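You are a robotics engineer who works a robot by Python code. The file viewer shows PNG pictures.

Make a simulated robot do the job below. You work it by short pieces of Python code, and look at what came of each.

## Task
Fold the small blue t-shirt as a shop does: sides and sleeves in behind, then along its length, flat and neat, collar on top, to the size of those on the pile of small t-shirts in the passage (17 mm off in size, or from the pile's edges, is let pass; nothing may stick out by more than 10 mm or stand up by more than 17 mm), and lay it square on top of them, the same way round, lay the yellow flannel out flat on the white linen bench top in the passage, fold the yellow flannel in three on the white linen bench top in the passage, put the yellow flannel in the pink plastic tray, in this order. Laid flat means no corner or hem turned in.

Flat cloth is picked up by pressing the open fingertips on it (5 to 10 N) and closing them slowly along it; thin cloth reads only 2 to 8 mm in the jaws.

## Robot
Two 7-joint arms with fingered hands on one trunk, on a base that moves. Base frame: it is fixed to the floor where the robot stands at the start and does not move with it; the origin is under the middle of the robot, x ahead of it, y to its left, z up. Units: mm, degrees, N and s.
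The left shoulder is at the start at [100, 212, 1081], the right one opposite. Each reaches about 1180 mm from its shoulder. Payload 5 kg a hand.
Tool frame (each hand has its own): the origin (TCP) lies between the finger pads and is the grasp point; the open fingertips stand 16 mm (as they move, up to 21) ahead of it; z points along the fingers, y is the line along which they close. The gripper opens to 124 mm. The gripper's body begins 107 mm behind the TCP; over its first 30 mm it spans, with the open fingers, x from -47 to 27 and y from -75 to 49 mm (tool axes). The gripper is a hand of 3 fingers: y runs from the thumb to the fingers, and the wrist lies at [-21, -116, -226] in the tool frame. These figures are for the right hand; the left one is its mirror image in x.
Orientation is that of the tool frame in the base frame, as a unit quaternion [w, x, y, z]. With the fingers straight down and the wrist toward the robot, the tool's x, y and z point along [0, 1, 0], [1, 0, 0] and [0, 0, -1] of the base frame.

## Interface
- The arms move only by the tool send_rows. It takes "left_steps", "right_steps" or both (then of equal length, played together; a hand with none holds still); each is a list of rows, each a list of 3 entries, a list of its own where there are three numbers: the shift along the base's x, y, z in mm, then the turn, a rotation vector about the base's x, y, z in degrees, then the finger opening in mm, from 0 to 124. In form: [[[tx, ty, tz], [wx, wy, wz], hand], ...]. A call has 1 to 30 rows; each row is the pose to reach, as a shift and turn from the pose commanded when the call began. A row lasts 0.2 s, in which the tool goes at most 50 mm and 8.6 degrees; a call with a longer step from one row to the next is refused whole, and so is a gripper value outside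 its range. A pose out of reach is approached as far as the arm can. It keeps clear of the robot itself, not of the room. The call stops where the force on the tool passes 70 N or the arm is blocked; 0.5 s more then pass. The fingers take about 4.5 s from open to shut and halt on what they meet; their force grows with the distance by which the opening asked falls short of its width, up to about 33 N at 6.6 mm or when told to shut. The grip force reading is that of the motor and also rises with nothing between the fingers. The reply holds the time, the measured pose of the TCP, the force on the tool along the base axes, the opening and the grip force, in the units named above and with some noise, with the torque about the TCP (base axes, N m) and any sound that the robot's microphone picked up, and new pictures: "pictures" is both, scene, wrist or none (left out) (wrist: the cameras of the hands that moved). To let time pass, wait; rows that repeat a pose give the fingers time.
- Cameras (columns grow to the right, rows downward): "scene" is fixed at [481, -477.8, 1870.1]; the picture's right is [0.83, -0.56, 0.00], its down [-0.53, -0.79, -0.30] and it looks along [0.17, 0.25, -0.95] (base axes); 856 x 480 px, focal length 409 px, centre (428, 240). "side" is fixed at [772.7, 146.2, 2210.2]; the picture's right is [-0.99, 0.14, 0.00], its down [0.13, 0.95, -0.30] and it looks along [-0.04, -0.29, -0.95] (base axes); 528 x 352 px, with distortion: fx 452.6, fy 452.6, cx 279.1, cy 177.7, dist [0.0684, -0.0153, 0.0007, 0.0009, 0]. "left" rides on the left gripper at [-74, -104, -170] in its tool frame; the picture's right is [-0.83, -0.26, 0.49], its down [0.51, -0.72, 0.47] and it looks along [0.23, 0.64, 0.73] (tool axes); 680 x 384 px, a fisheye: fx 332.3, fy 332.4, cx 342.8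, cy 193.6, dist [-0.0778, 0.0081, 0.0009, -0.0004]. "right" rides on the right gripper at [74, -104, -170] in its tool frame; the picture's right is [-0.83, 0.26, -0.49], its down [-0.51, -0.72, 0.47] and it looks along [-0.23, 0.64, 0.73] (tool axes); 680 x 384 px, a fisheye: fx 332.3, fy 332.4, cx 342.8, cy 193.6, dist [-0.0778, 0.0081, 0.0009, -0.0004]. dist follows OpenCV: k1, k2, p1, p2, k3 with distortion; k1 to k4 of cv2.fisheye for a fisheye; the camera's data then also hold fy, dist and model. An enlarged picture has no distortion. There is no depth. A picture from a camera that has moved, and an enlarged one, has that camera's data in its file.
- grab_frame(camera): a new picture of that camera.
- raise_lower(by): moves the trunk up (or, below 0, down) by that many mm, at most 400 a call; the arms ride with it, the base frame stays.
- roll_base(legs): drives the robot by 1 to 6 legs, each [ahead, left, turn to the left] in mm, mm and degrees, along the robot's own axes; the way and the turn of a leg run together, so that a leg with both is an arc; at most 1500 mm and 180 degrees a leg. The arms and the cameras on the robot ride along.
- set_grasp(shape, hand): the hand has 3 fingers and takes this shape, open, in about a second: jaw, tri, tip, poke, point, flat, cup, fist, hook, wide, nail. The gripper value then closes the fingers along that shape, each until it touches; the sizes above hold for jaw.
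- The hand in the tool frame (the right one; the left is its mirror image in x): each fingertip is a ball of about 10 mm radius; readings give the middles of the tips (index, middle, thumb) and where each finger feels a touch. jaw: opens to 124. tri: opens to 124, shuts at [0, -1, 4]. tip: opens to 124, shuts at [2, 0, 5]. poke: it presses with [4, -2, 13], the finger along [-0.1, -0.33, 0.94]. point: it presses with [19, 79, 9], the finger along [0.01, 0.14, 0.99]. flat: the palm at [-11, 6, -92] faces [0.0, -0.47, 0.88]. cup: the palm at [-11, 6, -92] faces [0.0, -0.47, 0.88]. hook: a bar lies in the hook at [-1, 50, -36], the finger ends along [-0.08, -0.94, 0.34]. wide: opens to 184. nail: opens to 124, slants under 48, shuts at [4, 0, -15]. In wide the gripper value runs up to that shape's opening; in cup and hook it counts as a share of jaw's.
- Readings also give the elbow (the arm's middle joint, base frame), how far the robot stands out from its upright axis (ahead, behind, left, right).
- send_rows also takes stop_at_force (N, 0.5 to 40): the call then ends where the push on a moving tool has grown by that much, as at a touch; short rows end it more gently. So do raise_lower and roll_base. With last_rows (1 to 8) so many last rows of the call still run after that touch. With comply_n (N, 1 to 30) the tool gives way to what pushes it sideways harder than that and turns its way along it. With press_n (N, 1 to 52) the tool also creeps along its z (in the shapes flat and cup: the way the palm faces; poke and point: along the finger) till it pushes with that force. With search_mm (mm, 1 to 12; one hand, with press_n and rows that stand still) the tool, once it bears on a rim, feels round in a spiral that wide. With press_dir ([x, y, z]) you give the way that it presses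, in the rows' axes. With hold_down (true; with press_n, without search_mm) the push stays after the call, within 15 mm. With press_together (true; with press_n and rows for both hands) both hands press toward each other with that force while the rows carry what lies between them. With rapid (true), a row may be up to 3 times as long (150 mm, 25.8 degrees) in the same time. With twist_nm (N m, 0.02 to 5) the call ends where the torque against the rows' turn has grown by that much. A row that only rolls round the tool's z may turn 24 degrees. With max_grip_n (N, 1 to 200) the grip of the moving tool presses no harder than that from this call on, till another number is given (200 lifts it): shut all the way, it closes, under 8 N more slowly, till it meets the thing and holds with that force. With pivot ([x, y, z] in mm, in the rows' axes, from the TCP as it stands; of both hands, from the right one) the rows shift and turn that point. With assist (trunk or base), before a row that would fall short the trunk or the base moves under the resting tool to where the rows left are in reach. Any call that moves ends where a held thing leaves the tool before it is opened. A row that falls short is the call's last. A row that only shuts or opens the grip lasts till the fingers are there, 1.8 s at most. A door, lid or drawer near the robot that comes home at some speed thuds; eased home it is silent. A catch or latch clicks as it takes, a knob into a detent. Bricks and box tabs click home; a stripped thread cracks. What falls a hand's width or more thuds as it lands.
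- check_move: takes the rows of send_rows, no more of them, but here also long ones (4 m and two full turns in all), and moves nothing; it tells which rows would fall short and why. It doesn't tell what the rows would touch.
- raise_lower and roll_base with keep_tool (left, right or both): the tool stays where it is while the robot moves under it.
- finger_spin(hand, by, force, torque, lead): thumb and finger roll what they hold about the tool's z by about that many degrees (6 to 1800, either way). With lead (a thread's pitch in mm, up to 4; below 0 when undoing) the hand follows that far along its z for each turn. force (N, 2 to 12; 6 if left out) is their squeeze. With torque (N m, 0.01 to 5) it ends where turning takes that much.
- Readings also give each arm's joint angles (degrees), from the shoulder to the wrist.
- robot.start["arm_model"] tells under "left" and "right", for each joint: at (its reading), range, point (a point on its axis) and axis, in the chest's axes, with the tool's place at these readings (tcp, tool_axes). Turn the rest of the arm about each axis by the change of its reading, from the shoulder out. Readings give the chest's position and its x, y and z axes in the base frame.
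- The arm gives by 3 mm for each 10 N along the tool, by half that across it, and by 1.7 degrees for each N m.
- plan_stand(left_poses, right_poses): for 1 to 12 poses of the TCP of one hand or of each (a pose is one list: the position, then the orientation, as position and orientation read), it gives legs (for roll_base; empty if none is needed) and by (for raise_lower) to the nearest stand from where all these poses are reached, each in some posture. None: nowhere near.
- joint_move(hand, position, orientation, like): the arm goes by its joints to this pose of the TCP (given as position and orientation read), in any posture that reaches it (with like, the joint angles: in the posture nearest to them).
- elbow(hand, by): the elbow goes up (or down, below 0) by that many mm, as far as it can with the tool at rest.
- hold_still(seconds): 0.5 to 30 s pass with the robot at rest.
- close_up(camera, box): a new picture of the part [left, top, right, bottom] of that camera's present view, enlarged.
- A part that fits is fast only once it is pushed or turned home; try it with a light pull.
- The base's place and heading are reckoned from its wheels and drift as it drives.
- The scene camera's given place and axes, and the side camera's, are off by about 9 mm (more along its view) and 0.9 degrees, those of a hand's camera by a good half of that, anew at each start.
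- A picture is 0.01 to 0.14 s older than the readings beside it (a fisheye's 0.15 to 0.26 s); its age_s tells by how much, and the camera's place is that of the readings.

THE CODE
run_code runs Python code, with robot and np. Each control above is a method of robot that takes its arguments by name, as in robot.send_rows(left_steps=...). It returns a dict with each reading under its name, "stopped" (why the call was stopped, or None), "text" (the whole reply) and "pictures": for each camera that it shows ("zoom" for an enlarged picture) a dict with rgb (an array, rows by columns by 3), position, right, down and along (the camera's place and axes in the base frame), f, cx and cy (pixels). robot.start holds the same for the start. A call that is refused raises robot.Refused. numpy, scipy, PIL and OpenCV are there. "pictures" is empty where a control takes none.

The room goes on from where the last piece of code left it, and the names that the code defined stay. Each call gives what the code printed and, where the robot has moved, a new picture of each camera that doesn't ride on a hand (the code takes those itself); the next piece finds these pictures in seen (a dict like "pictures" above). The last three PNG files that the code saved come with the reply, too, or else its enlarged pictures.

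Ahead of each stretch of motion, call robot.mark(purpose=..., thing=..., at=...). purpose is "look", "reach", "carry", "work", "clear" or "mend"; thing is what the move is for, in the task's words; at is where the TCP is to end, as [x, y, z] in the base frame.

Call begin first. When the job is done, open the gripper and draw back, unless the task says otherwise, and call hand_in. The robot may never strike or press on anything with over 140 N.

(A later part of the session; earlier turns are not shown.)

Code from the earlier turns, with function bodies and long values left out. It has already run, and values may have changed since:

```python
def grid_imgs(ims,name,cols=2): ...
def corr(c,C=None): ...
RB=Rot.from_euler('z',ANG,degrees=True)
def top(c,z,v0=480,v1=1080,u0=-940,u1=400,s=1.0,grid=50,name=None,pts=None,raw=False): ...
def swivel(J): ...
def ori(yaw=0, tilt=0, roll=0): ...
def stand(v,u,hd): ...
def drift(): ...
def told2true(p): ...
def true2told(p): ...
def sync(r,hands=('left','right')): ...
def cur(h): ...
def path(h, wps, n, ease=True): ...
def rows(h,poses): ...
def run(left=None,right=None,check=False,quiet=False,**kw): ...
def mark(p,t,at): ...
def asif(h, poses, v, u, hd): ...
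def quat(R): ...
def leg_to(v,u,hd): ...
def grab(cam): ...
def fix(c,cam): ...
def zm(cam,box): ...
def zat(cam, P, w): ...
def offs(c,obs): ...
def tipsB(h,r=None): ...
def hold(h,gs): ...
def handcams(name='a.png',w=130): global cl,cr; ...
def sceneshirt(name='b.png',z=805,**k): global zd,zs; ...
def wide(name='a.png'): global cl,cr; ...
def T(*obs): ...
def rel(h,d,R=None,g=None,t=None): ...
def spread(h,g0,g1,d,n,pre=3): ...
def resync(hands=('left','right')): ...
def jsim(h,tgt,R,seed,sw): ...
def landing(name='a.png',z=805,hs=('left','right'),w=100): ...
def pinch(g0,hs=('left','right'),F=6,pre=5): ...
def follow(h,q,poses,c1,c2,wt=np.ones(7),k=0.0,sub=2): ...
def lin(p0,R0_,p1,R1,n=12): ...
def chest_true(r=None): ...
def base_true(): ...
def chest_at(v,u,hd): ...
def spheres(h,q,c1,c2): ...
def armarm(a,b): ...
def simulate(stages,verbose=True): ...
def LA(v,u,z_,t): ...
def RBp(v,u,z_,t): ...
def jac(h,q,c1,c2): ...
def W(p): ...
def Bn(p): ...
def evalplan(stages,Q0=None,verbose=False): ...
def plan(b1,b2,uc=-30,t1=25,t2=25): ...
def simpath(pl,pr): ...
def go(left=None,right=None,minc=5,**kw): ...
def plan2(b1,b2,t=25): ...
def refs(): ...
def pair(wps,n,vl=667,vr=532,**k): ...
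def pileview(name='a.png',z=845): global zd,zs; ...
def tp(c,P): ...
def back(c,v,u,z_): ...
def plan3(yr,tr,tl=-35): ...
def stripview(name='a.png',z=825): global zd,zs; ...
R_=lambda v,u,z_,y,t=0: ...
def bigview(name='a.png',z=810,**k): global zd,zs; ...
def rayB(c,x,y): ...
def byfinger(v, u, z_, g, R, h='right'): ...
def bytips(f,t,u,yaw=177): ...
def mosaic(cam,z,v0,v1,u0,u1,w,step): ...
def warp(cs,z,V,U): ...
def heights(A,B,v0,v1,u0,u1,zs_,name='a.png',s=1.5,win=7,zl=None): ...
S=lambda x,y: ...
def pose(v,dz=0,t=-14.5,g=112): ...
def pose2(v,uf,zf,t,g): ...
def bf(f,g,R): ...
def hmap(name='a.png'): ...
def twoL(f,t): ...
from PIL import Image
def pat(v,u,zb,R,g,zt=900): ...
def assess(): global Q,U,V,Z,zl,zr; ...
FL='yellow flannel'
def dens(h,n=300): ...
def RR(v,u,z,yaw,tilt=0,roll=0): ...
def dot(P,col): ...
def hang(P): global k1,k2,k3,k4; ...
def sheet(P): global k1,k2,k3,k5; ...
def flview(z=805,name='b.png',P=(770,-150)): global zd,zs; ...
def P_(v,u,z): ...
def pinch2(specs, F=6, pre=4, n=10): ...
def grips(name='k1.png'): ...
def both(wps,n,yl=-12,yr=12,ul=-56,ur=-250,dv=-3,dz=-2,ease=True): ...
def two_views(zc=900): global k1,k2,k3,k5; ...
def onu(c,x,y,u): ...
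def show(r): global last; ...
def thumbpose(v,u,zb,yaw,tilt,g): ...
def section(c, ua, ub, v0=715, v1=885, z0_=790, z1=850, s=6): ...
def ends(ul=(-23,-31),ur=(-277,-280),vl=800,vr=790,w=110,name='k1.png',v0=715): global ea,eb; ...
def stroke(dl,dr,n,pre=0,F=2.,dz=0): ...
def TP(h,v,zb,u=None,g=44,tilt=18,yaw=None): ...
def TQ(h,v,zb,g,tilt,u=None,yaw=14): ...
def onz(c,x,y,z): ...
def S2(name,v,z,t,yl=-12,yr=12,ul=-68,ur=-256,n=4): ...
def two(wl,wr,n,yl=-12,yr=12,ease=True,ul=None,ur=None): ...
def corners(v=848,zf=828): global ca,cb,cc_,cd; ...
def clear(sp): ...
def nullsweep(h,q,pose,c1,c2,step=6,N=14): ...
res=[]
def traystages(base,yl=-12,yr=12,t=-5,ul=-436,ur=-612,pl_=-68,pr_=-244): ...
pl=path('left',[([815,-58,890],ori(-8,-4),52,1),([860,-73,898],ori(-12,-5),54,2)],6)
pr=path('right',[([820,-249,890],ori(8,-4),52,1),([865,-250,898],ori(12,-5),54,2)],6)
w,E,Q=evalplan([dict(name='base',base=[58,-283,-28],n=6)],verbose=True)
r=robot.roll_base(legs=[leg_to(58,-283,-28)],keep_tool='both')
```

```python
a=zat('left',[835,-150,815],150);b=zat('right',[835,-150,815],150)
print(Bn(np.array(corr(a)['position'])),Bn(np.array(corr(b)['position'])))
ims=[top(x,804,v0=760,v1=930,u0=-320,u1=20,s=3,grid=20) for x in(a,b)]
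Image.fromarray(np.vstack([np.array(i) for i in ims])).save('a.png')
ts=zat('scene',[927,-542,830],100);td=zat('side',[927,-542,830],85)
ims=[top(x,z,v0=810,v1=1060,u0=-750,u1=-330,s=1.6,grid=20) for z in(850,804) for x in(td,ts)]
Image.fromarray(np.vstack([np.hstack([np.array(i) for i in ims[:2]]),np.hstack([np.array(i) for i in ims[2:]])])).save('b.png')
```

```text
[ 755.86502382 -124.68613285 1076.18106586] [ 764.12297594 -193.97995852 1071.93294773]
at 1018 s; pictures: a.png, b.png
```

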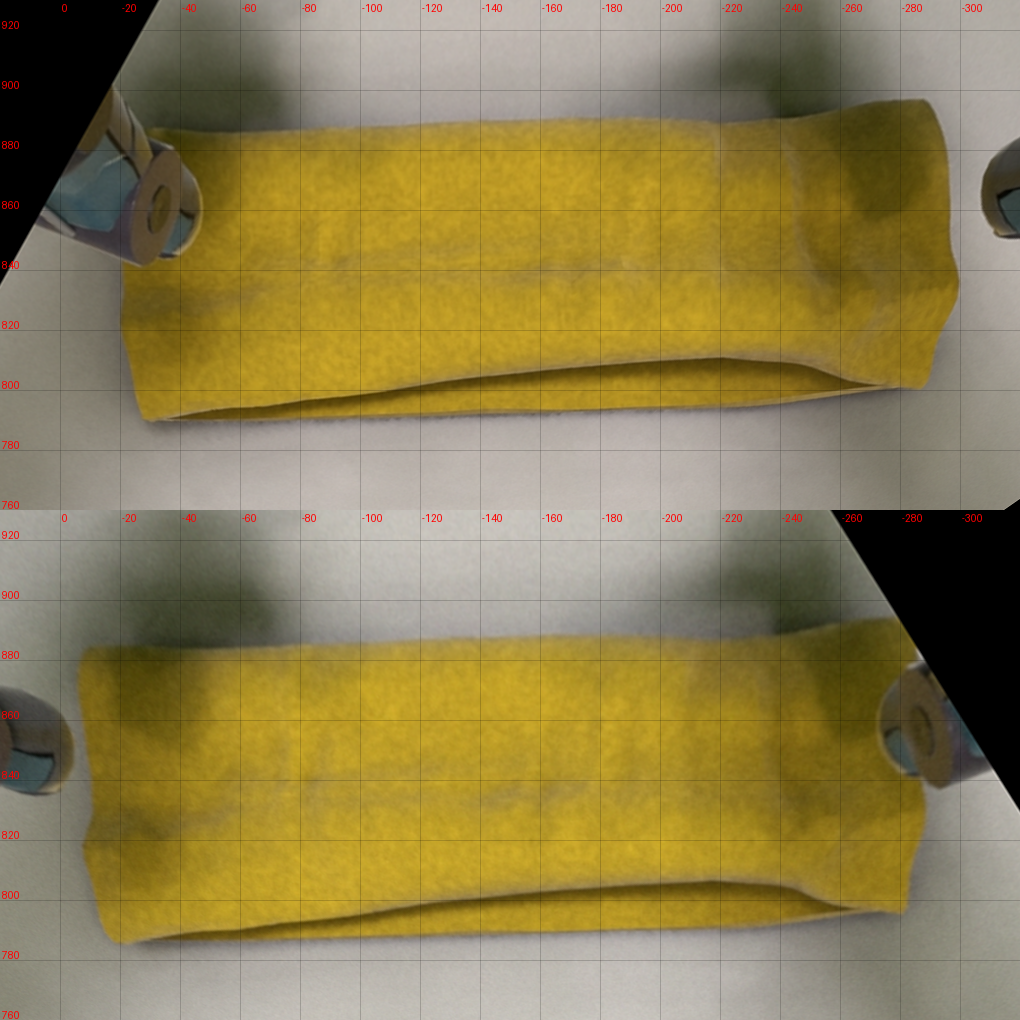

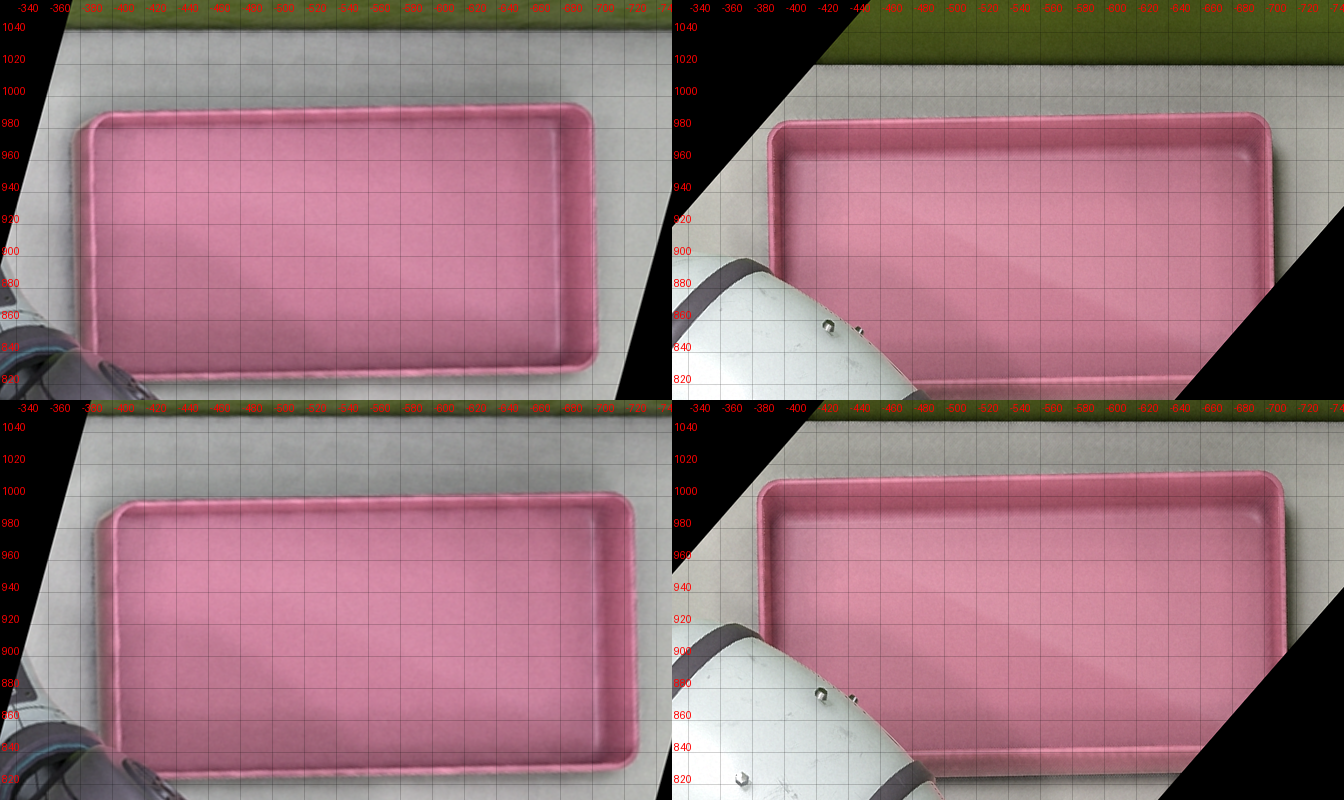

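```python
TRAY=dict(v0=825,v1=995,u0=-700,u1=-381,z=838)
def clear(sp):
    best=(1e9,'')
    for (v,u,z_),rr,nm in sp:
        ds={'Lwall':367-u,'back':1050-v,'Rwall':np.hypot(max(0,450-v),max(0,u+913)) if (v<450 or u>-913) else u+913,'frame2':np.hypot(max(0,v+315),max(0,u+913)),
            'bench':np.hypot(max(0,495-v),max(0,z_-801,765-z_)),'pile':np.linalg.norm([max(0,507-v,v-696),max(0,-578-u,u+346),max(0,z_-868)]),'tray':np.linalg.norm([max(0,825-v,v-995),max(0,-700-u,u+381),max(0,z_-840)])}
        for k,d in ds.items():
            if d-rr<best[0]: best=(round(d-rr),nm+'/'+k)
    return best
pl=path('left',[(*TQ('left',825,850,54,-5,u=-66,yaw=12),1),(*TQ('left',825,818,54,-5,u=-66,yaw=12),2)],6)
pr=path('right',[(*TQ('right',829.5,850,54,-5,u=-246,yaw=12),1),(*TQ('right',829.5,818,54,-5,u=-246,yaw=12),2)],6)
mark('reach',FL,pl[-1][0])
r=go(left=pl,right=pr)
print(tipsB('left').round(),tipsB('right').round())
k1=zat('left',[850,-215,815],110);k5=zat('right',[850,-95,815],110)
grid_imgs([k1['rgb'],k5['rgb']],'k1.png')
```

```text
sim left [  3  65  48 119  60 -83  32] err 0 (54, 'elbow/Lwall')
sim right [122 -19 -88  70  63 -68  46] err 0 (82, 'knuck/bench')
sim arm-arm (9, 'cam/cam')
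t 1019.3 stopped None
  left [861.2 -73.9 828.2] F [-0.   0.7  0. ] w 53.6 g 0.1 elb [454. 241. 920.] [  3  65  48 120  59 -83  32]
  right [ 865.8 -238.3  828.5] F [-1.  -0.2 -2. ] w 51.7 g 0.0 elb [ 487. -614. 1062.] [124 -19 -90  70  65 -67  46]
[[894. -88. 822.]
 [899. -65. 819.]
 [823. -66. 827.]] [[ 899. -222.  820.]
 [ 905. -247.  820.]
 [ 829. -246.  828.]]
at 1019 s; pictures: scene, side, k1.png
```

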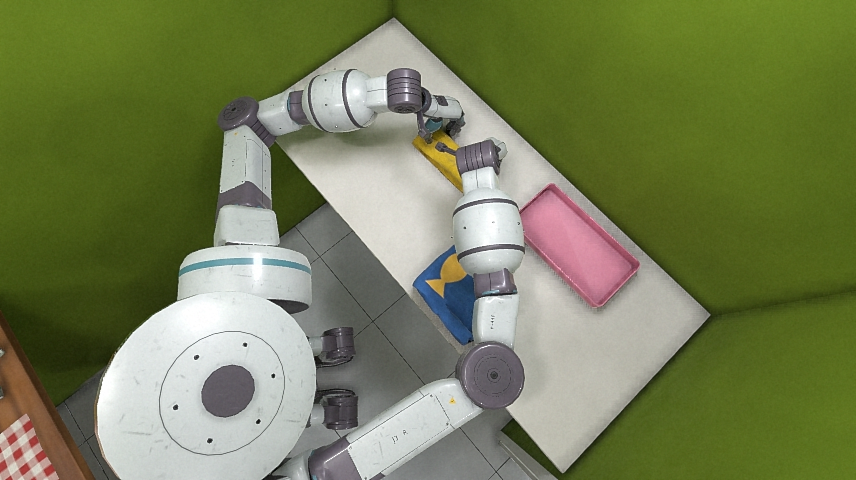

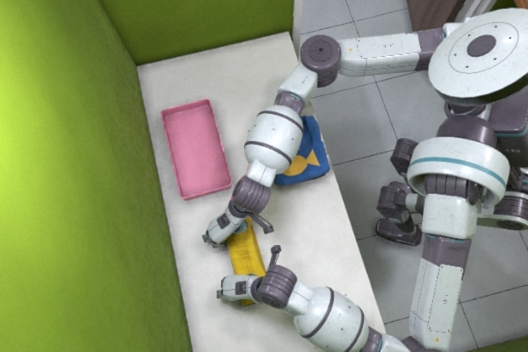

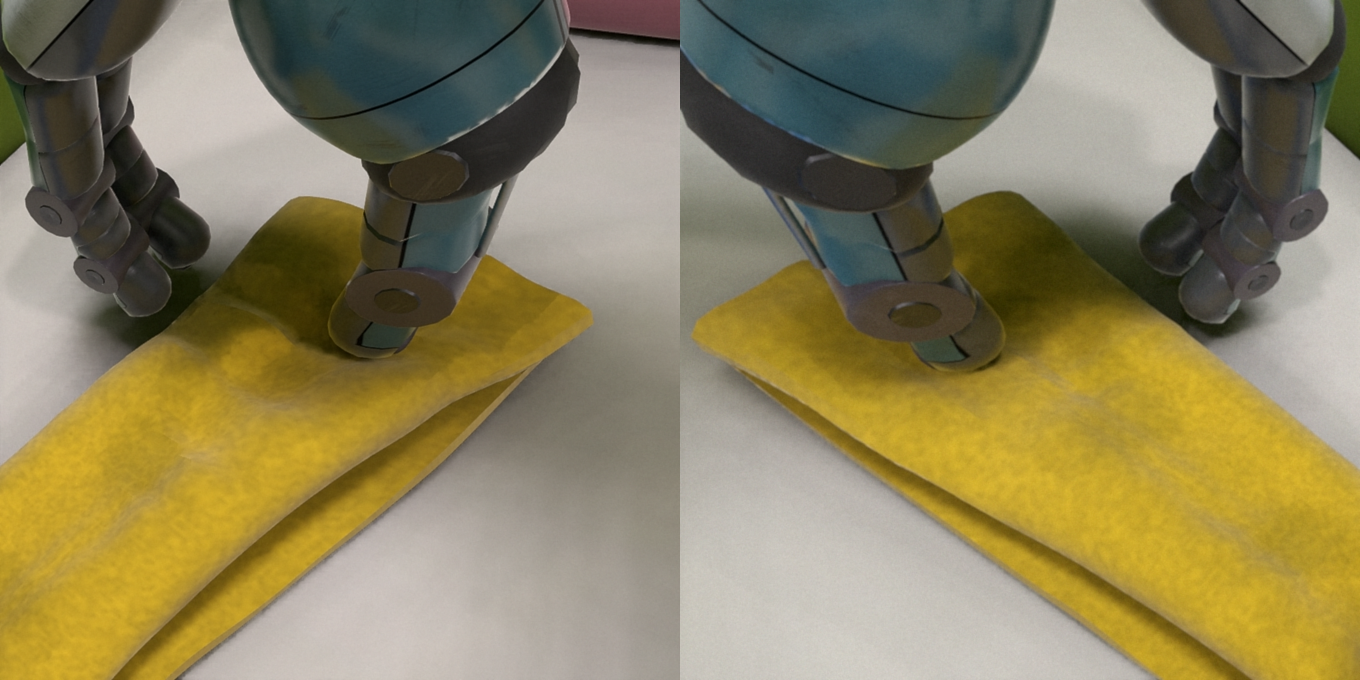

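```python
spec={}
for h,yw in(('left',-12),('right',12)):
    p,R,g=cur(h); R=ori(yw,-4); y=RB.inv().apply(R.apply([0,1,0])); y[2]=0
    spec[h]=(p+[0,0,-3],R,54.,-y*24)
mark('reach',FL,spec['left'][0]+spec['left'][3]+[0,0,-4])
r=pinch2(spec,F=5,pre=4,n=11)
print(tipsB('left').round(),tipsB('right').round())
k1=zat('left',[835,-215,820],100);k5=zat('right',[830,-95,820],100)
grid_imgs([k1['rgb'],k5['rgb']],'k1.png')
flview(z=815,P=(820,-160))
```

```text
t 1023.0 stopped None
  left [836.8 -70.1 820.1] F [ 1.4 -4.2  6. ] w 8.7 g 33.2 elb [428. 242. 897.] [  2  61  50 123  58 -83  31]
  right [ 841.  -240.6  819. ] F [0.1 5.8 4.3] w 8.9 g 33.2 elb [ 481. -637. 1053.] [123 -16 -90  77  62 -67  51]
[[849. -82. 814.]
 [852. -58. 815.]
 [828. -72. 820.]] [[ 853. -234.  814.]
 [ 855. -254.  814.]
 [ 831. -242.  818.]]
at 1023 s; pictures: scene, side, k1.png, b.png
```

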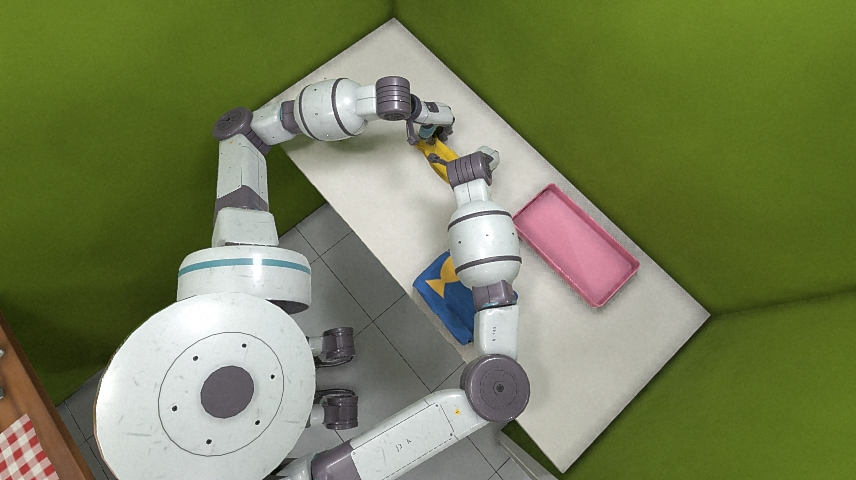

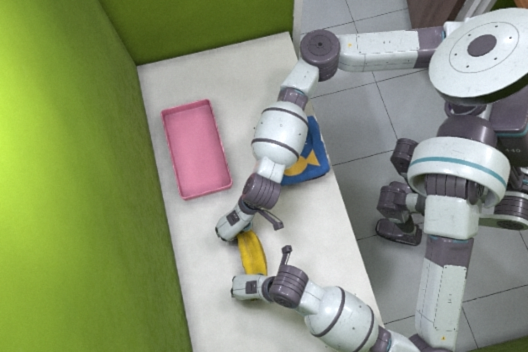

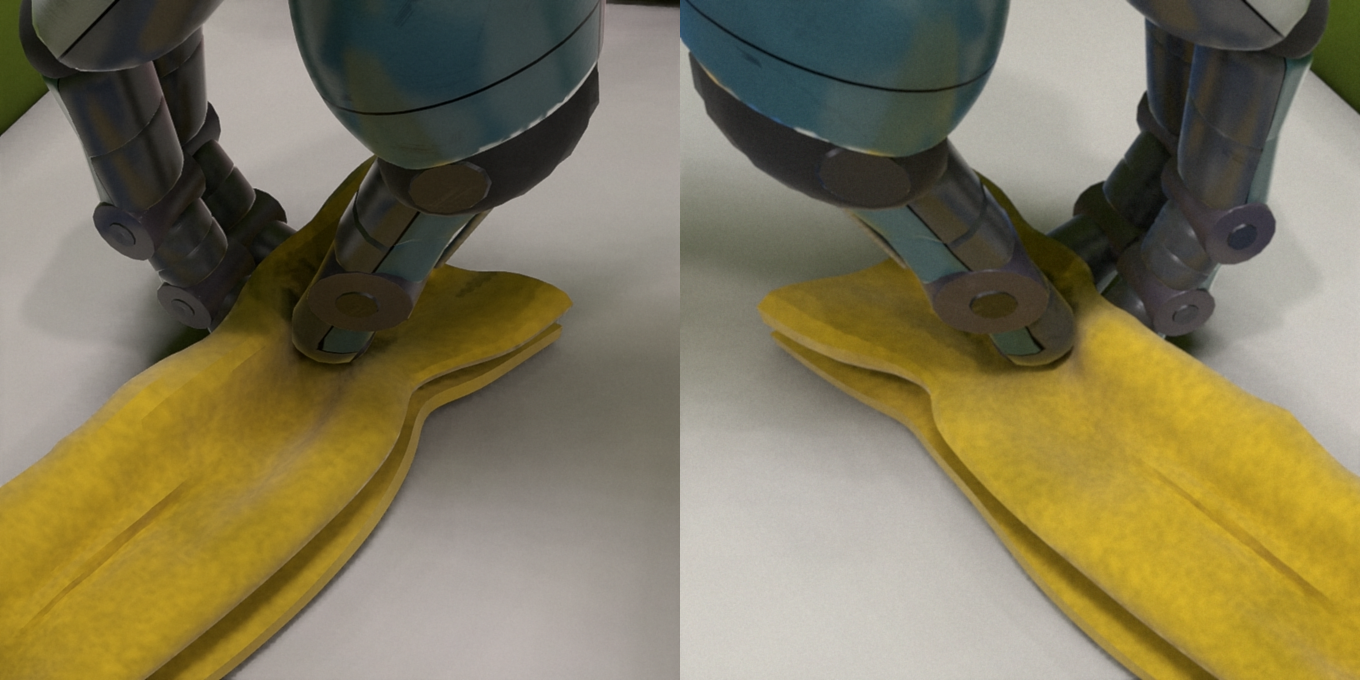

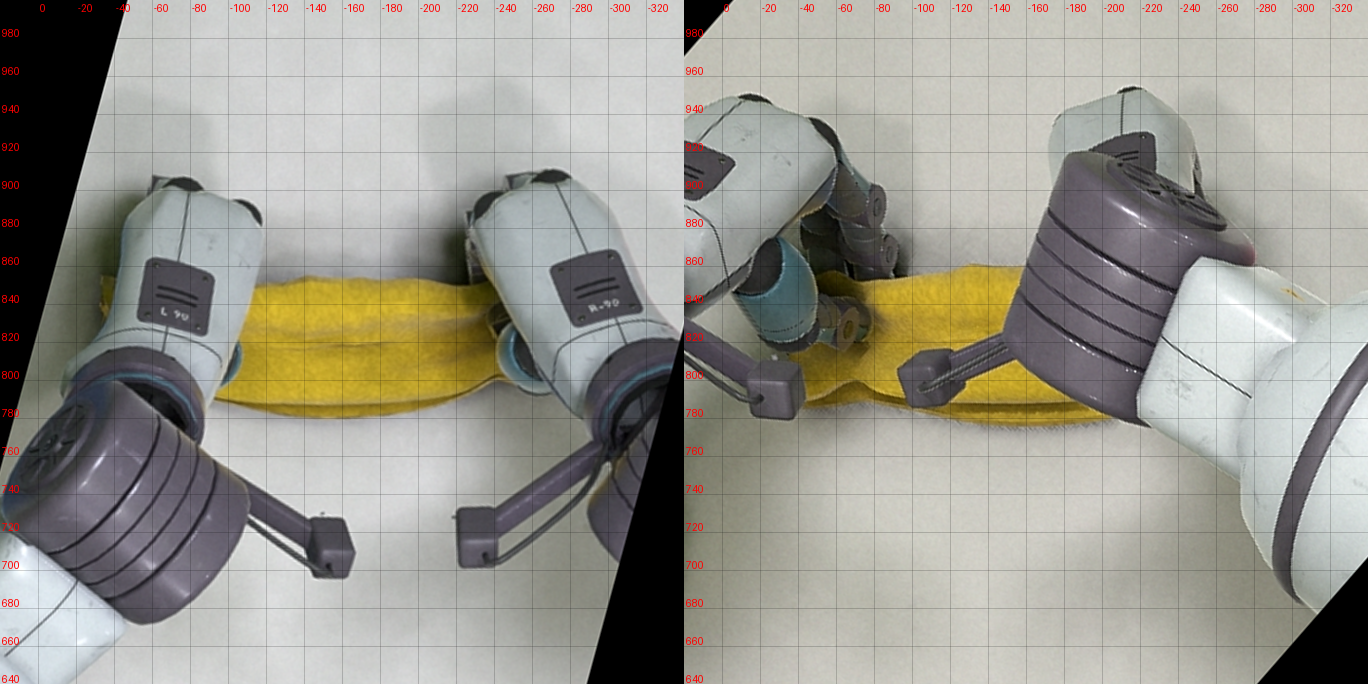

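```python
pl=path('left',[([839,-72,860],ori(-13,-4),0,1),([856,-115,908],ori(-13,-4),0,2.2)],7)
pr=path('right',[([843,-240.5,859],ori(13,-4),0,1),([859,-283.5,908],ori(13,-4),0,2.2)],7)
mark('carry',FL,[895,-447,826])
r=go(left=pl,right=pr)
k1=zat('left',[845,-255,885],110);k5=zat('right',[845,-145,885],110)
grid_imgs([k1['rgb'],k5['rgb']],'k1.png')
flview(z=880,P=(840,-200))
```

```text
sim left [  6  72  50 121  65 -87  37] err 0 (46, 'elbow/bench')
sim right [128 -14 -84  75  68 -71  43] err 0 (82, 'knuck/bench')
sim arm-arm (17, 'cam/cam')
t 1025.5 stopped None
  left [ 856.7 -114.2  906.1] F [-0.3 -0.7 -0.5] w 8.6 g 32.7 elb [497. 235. 967.] [  6  72  50 121  65 -88  37]
  right [ 859.7 -286.9  903.8] F [-1.3  1.7 -1.8] w 3.4 g 33.2 elb [ 473. -661. 1116.] [130 -13 -88  75  71 -68  44]
at 1026 s; pictures: scene, side, k1.png, b.png
```

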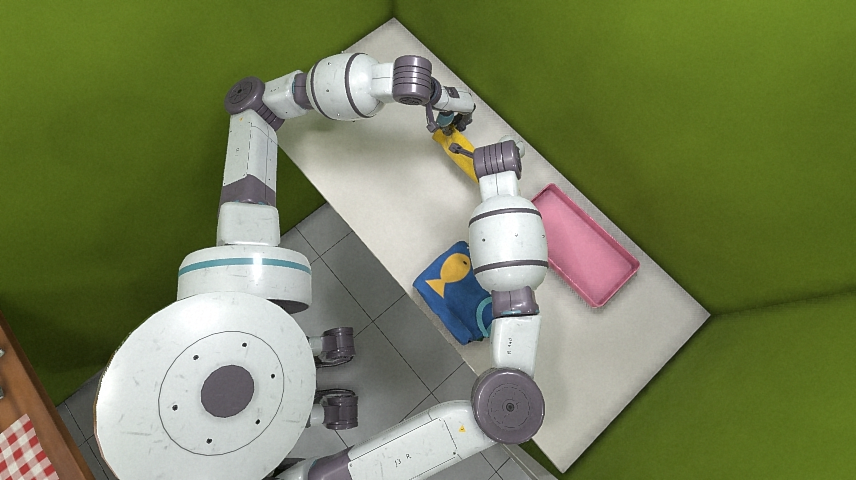

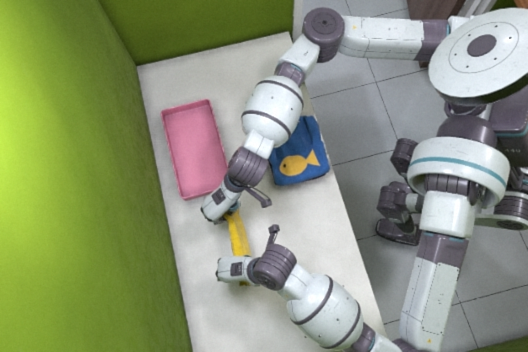

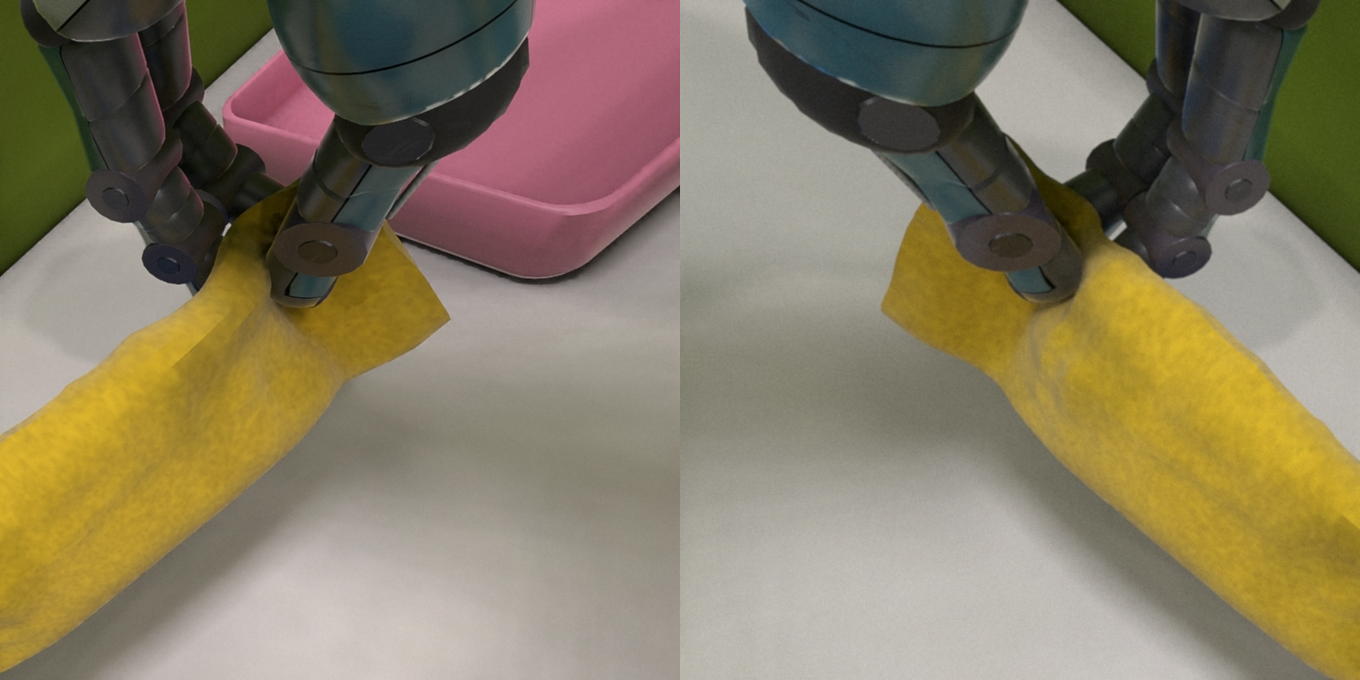

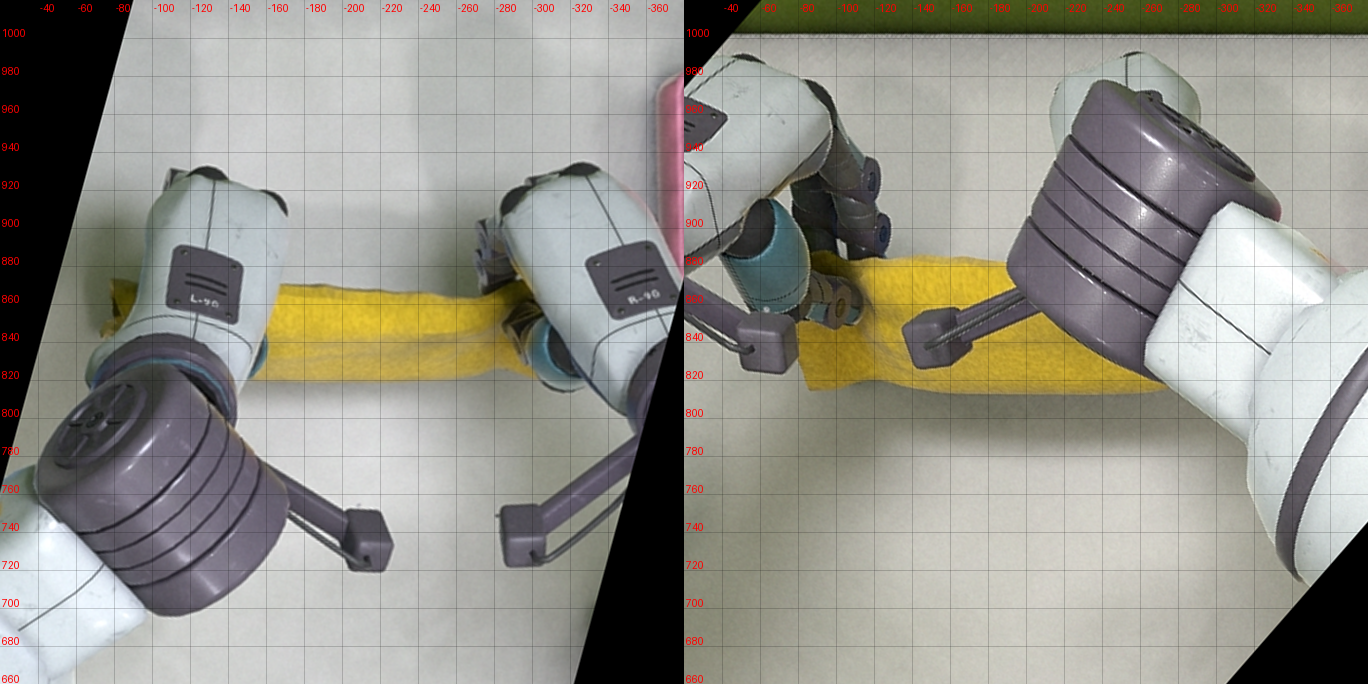

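```python
pl=path('left',[([866,-230,915],ori(-13,-4),0,1.1),([874,-410,908],ori(-13,-4),0,2.6),([875,-448,872],ori(-13,-4),0,3.6)],14)
pr=path('right',[([869,-402,913],ori(13,-4),0,1.1),([877,-582,907],ori(14,-4),0,2.6),([878,-620,871],ori(14,-4),0,3.6)],14)
mark('carry',FL,[904,-448,828])
r=go(left=pl,right=pr,minc=20)
k1=zat('left',[865,-590,840],120);k5=zat('right',[865,-480,840],120)
grid_imgs([k1['rgb'],k5['rgb']],'k1.png')
flview(z=830,P=(890,-540))
```

```text
sim left [-13 126  40 112  71 -60  83] err 0 (62, 'elbow/Lwall')
sim right [125  11 -85  73  79 -62  15] err 0 (37, 'elbow/Rwall')
sim arm-arm (21, 'cam/cam')
t 1029.4 stopped None
  left [ 874.2 -447.5  870.2] F [-0.3  0.  -0.1] w 8.6 g 33.5 elb [ 6.790e+02 -1.000e+00  1.249e+03] [-14 125  42 112  71 -61  82]
  right [ 877.9 -620.1  871.7] F [-1.   0.4 -1.8] w 1.9 g 33.1 elb [ 377. -831. 1074.] [125  10 -85  73  79 -62  15]
at 1029 s; pictures: scene, side, k1.png, b.png
```

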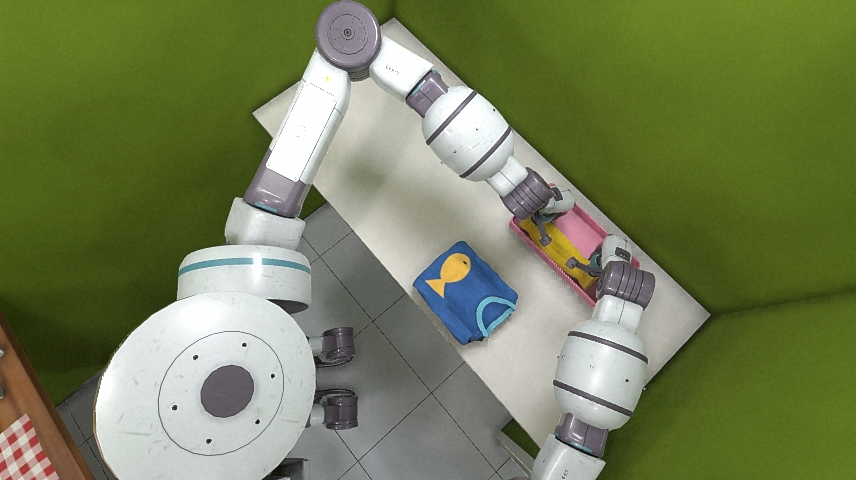

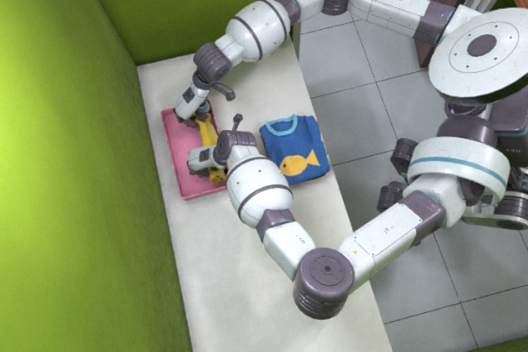

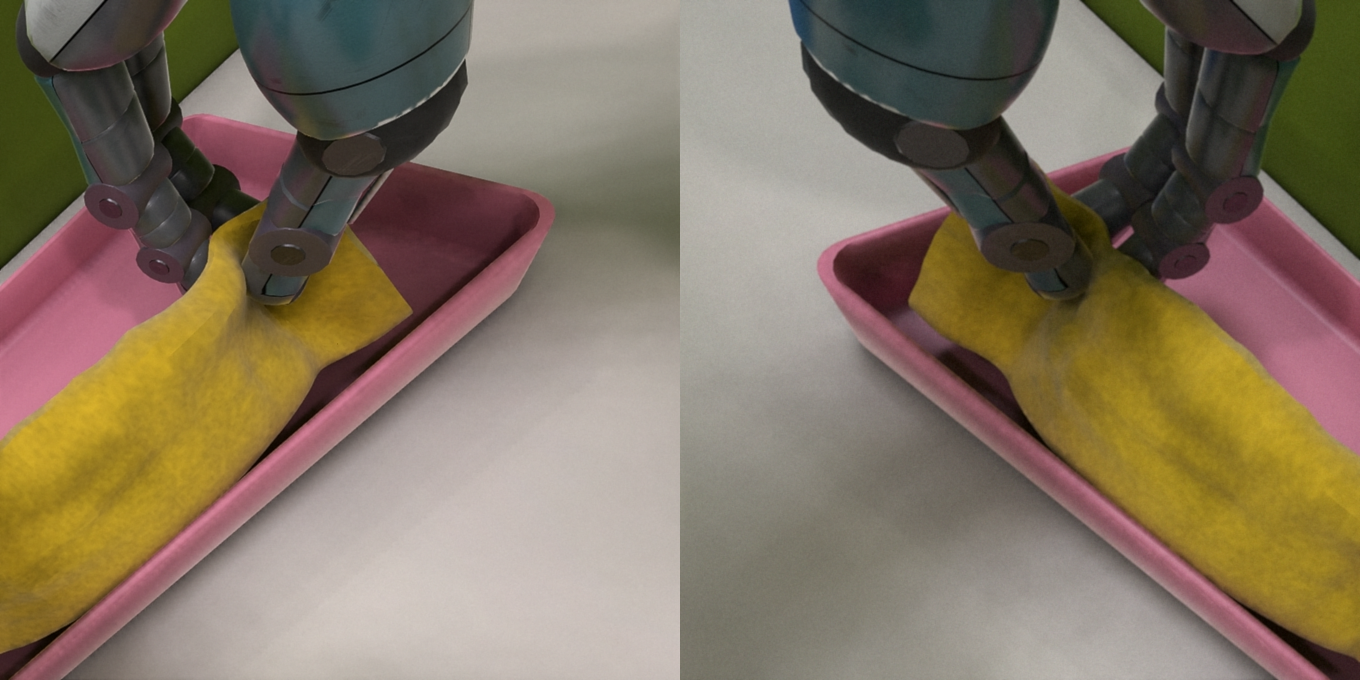

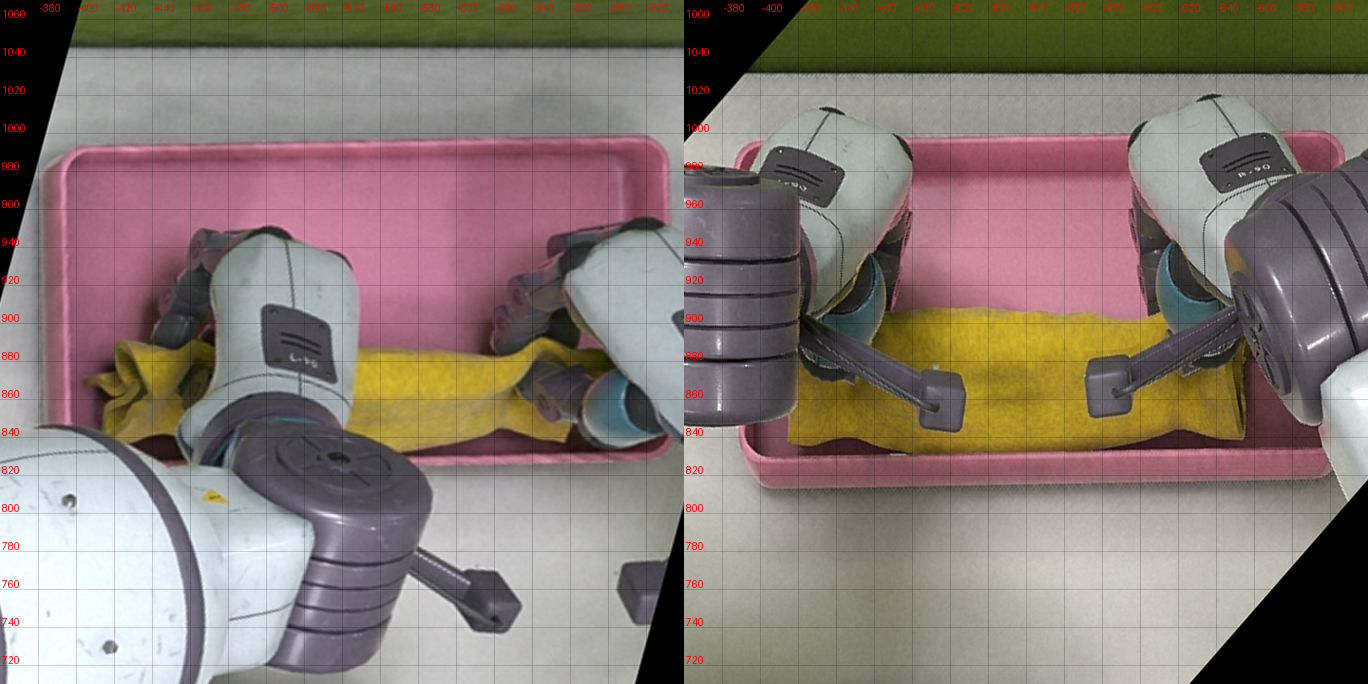

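```python
d=zat('side',[865,-420,850],17); Image.fromarray(d['rgb']).resize((1056,704),Image.BICUBIC).save('k2.png')
c=zat('scene',[865,-660,850],25);Image.fromarray(c['rgb']).save('k3.png')
Image.fromarray(section(d,-406,-406,v0=800,v1=920,z0_=795,z1=905,s=6)).save('a.png')
```

```text
at 1029 s; pictures: k2.png, k3.png, a.png
```

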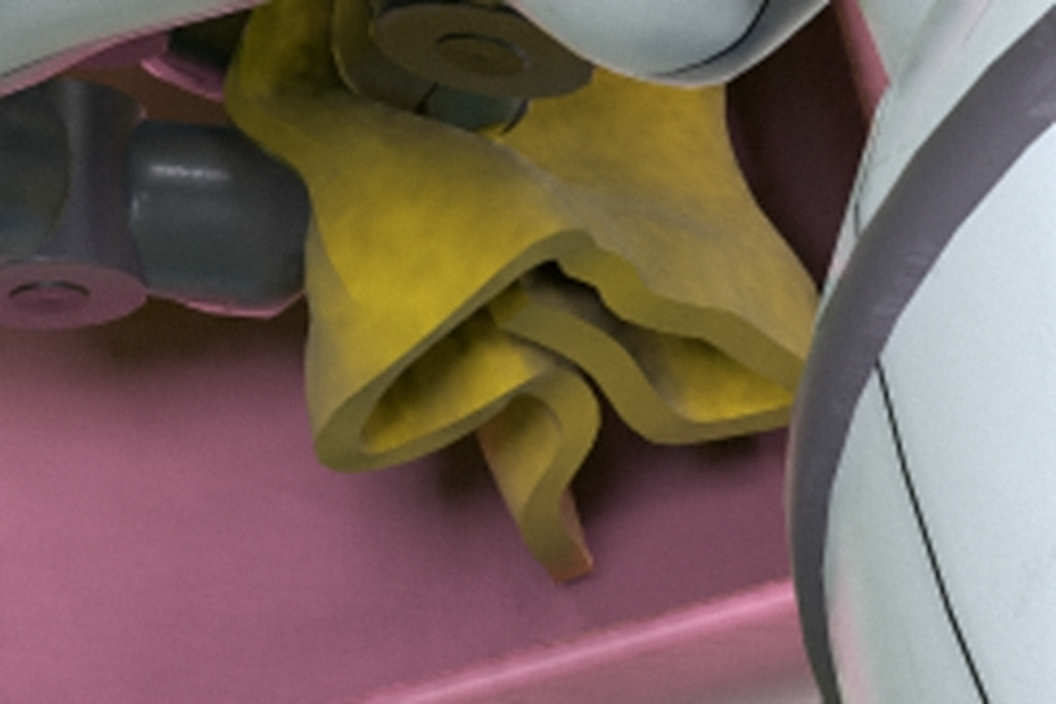

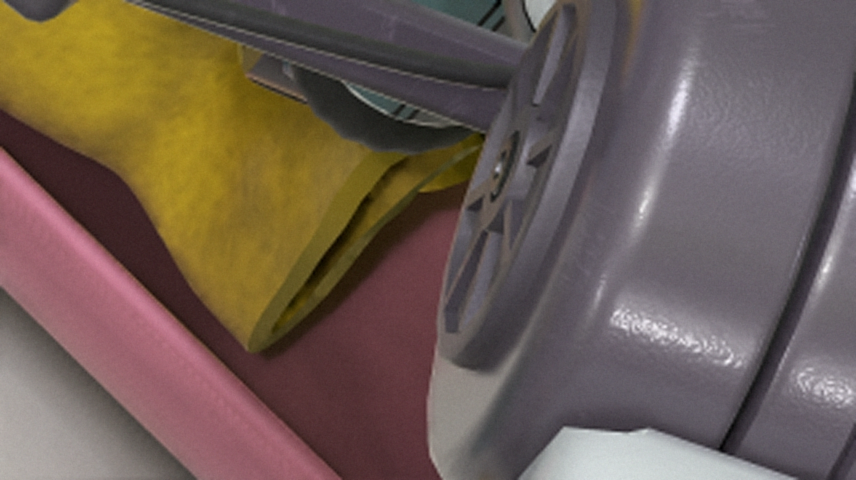

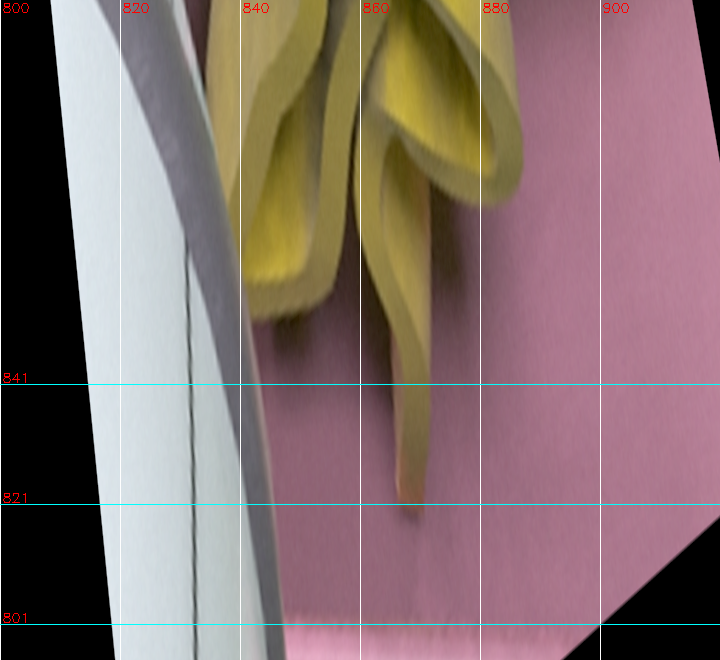

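```python
pl=path('left',[([878,-448,856],ori(-14,-14),0,1),([897,-448,847],ori(-14,-14),0,2),([908,-448,838],ori(-13,-8),0,2.9),([907,-448,829],ori(-13,-2),0,3.7)],10)
pr=path('right',[([881,-620,855],ori(14,-14),0,1),([900,-620,846],ori(14,-14),0,2),([911,-620,837],ori(14,-8),0,2.9),([910,-620,828],ori(14,-2),0,3.7)],10)
mark('carry',FL,[907,-448,826])
r=go(left=pl,right=pr,minc=10)
print(tipsB('left').round(),tipsB('right').round())
k1=zat('left',[890,-590,820],120);k5=zat('right',[890,-480,820],120)
grid_imgs([k1['rgb'],k5['rgb']],'k1.png')
d=zat('side',[890,-420,820],19); Image.fromarray(d['rgb']).resize((1056,704),Image.BICUBIC).save('k2.png')
flview(z=815,P=(890,-540))
```

```text
sim left [-19 126  41 109  65 -56  85] err 0 (45, 'knuck/tray')
sim right [122   8 -86  67  78 -57  12] err 0 (39, 'elbow/Rwall')
sim arm-arm (9, 'cam/cam')
t 1031.8 stopped None
  left [ 907.6 -448.   830.9] F [-0.3  0.2  1.7] w 4.4 g 33.6 elb [ 690.  -15. 1234.] [-18 126  40 109  65 -56  85]
  right [ 909.7 -619.3  829.3] F [-0.8 -0.4  0.2] w 0.8 g 33.0 elb [ 394. -811. 1050.] [122   7 -86  67  78 -58  12]
[[ 919. -463.  825.]
 [ 920. -434.  828.]
 [ 898. -451.  829.]] [[ 919. -609.  823.]
 [ 921. -632.  826.]
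 [ 900. -620.  826.]]
at 1032 s; pictures: scene, side, k1.png, k2.png, b.png
```

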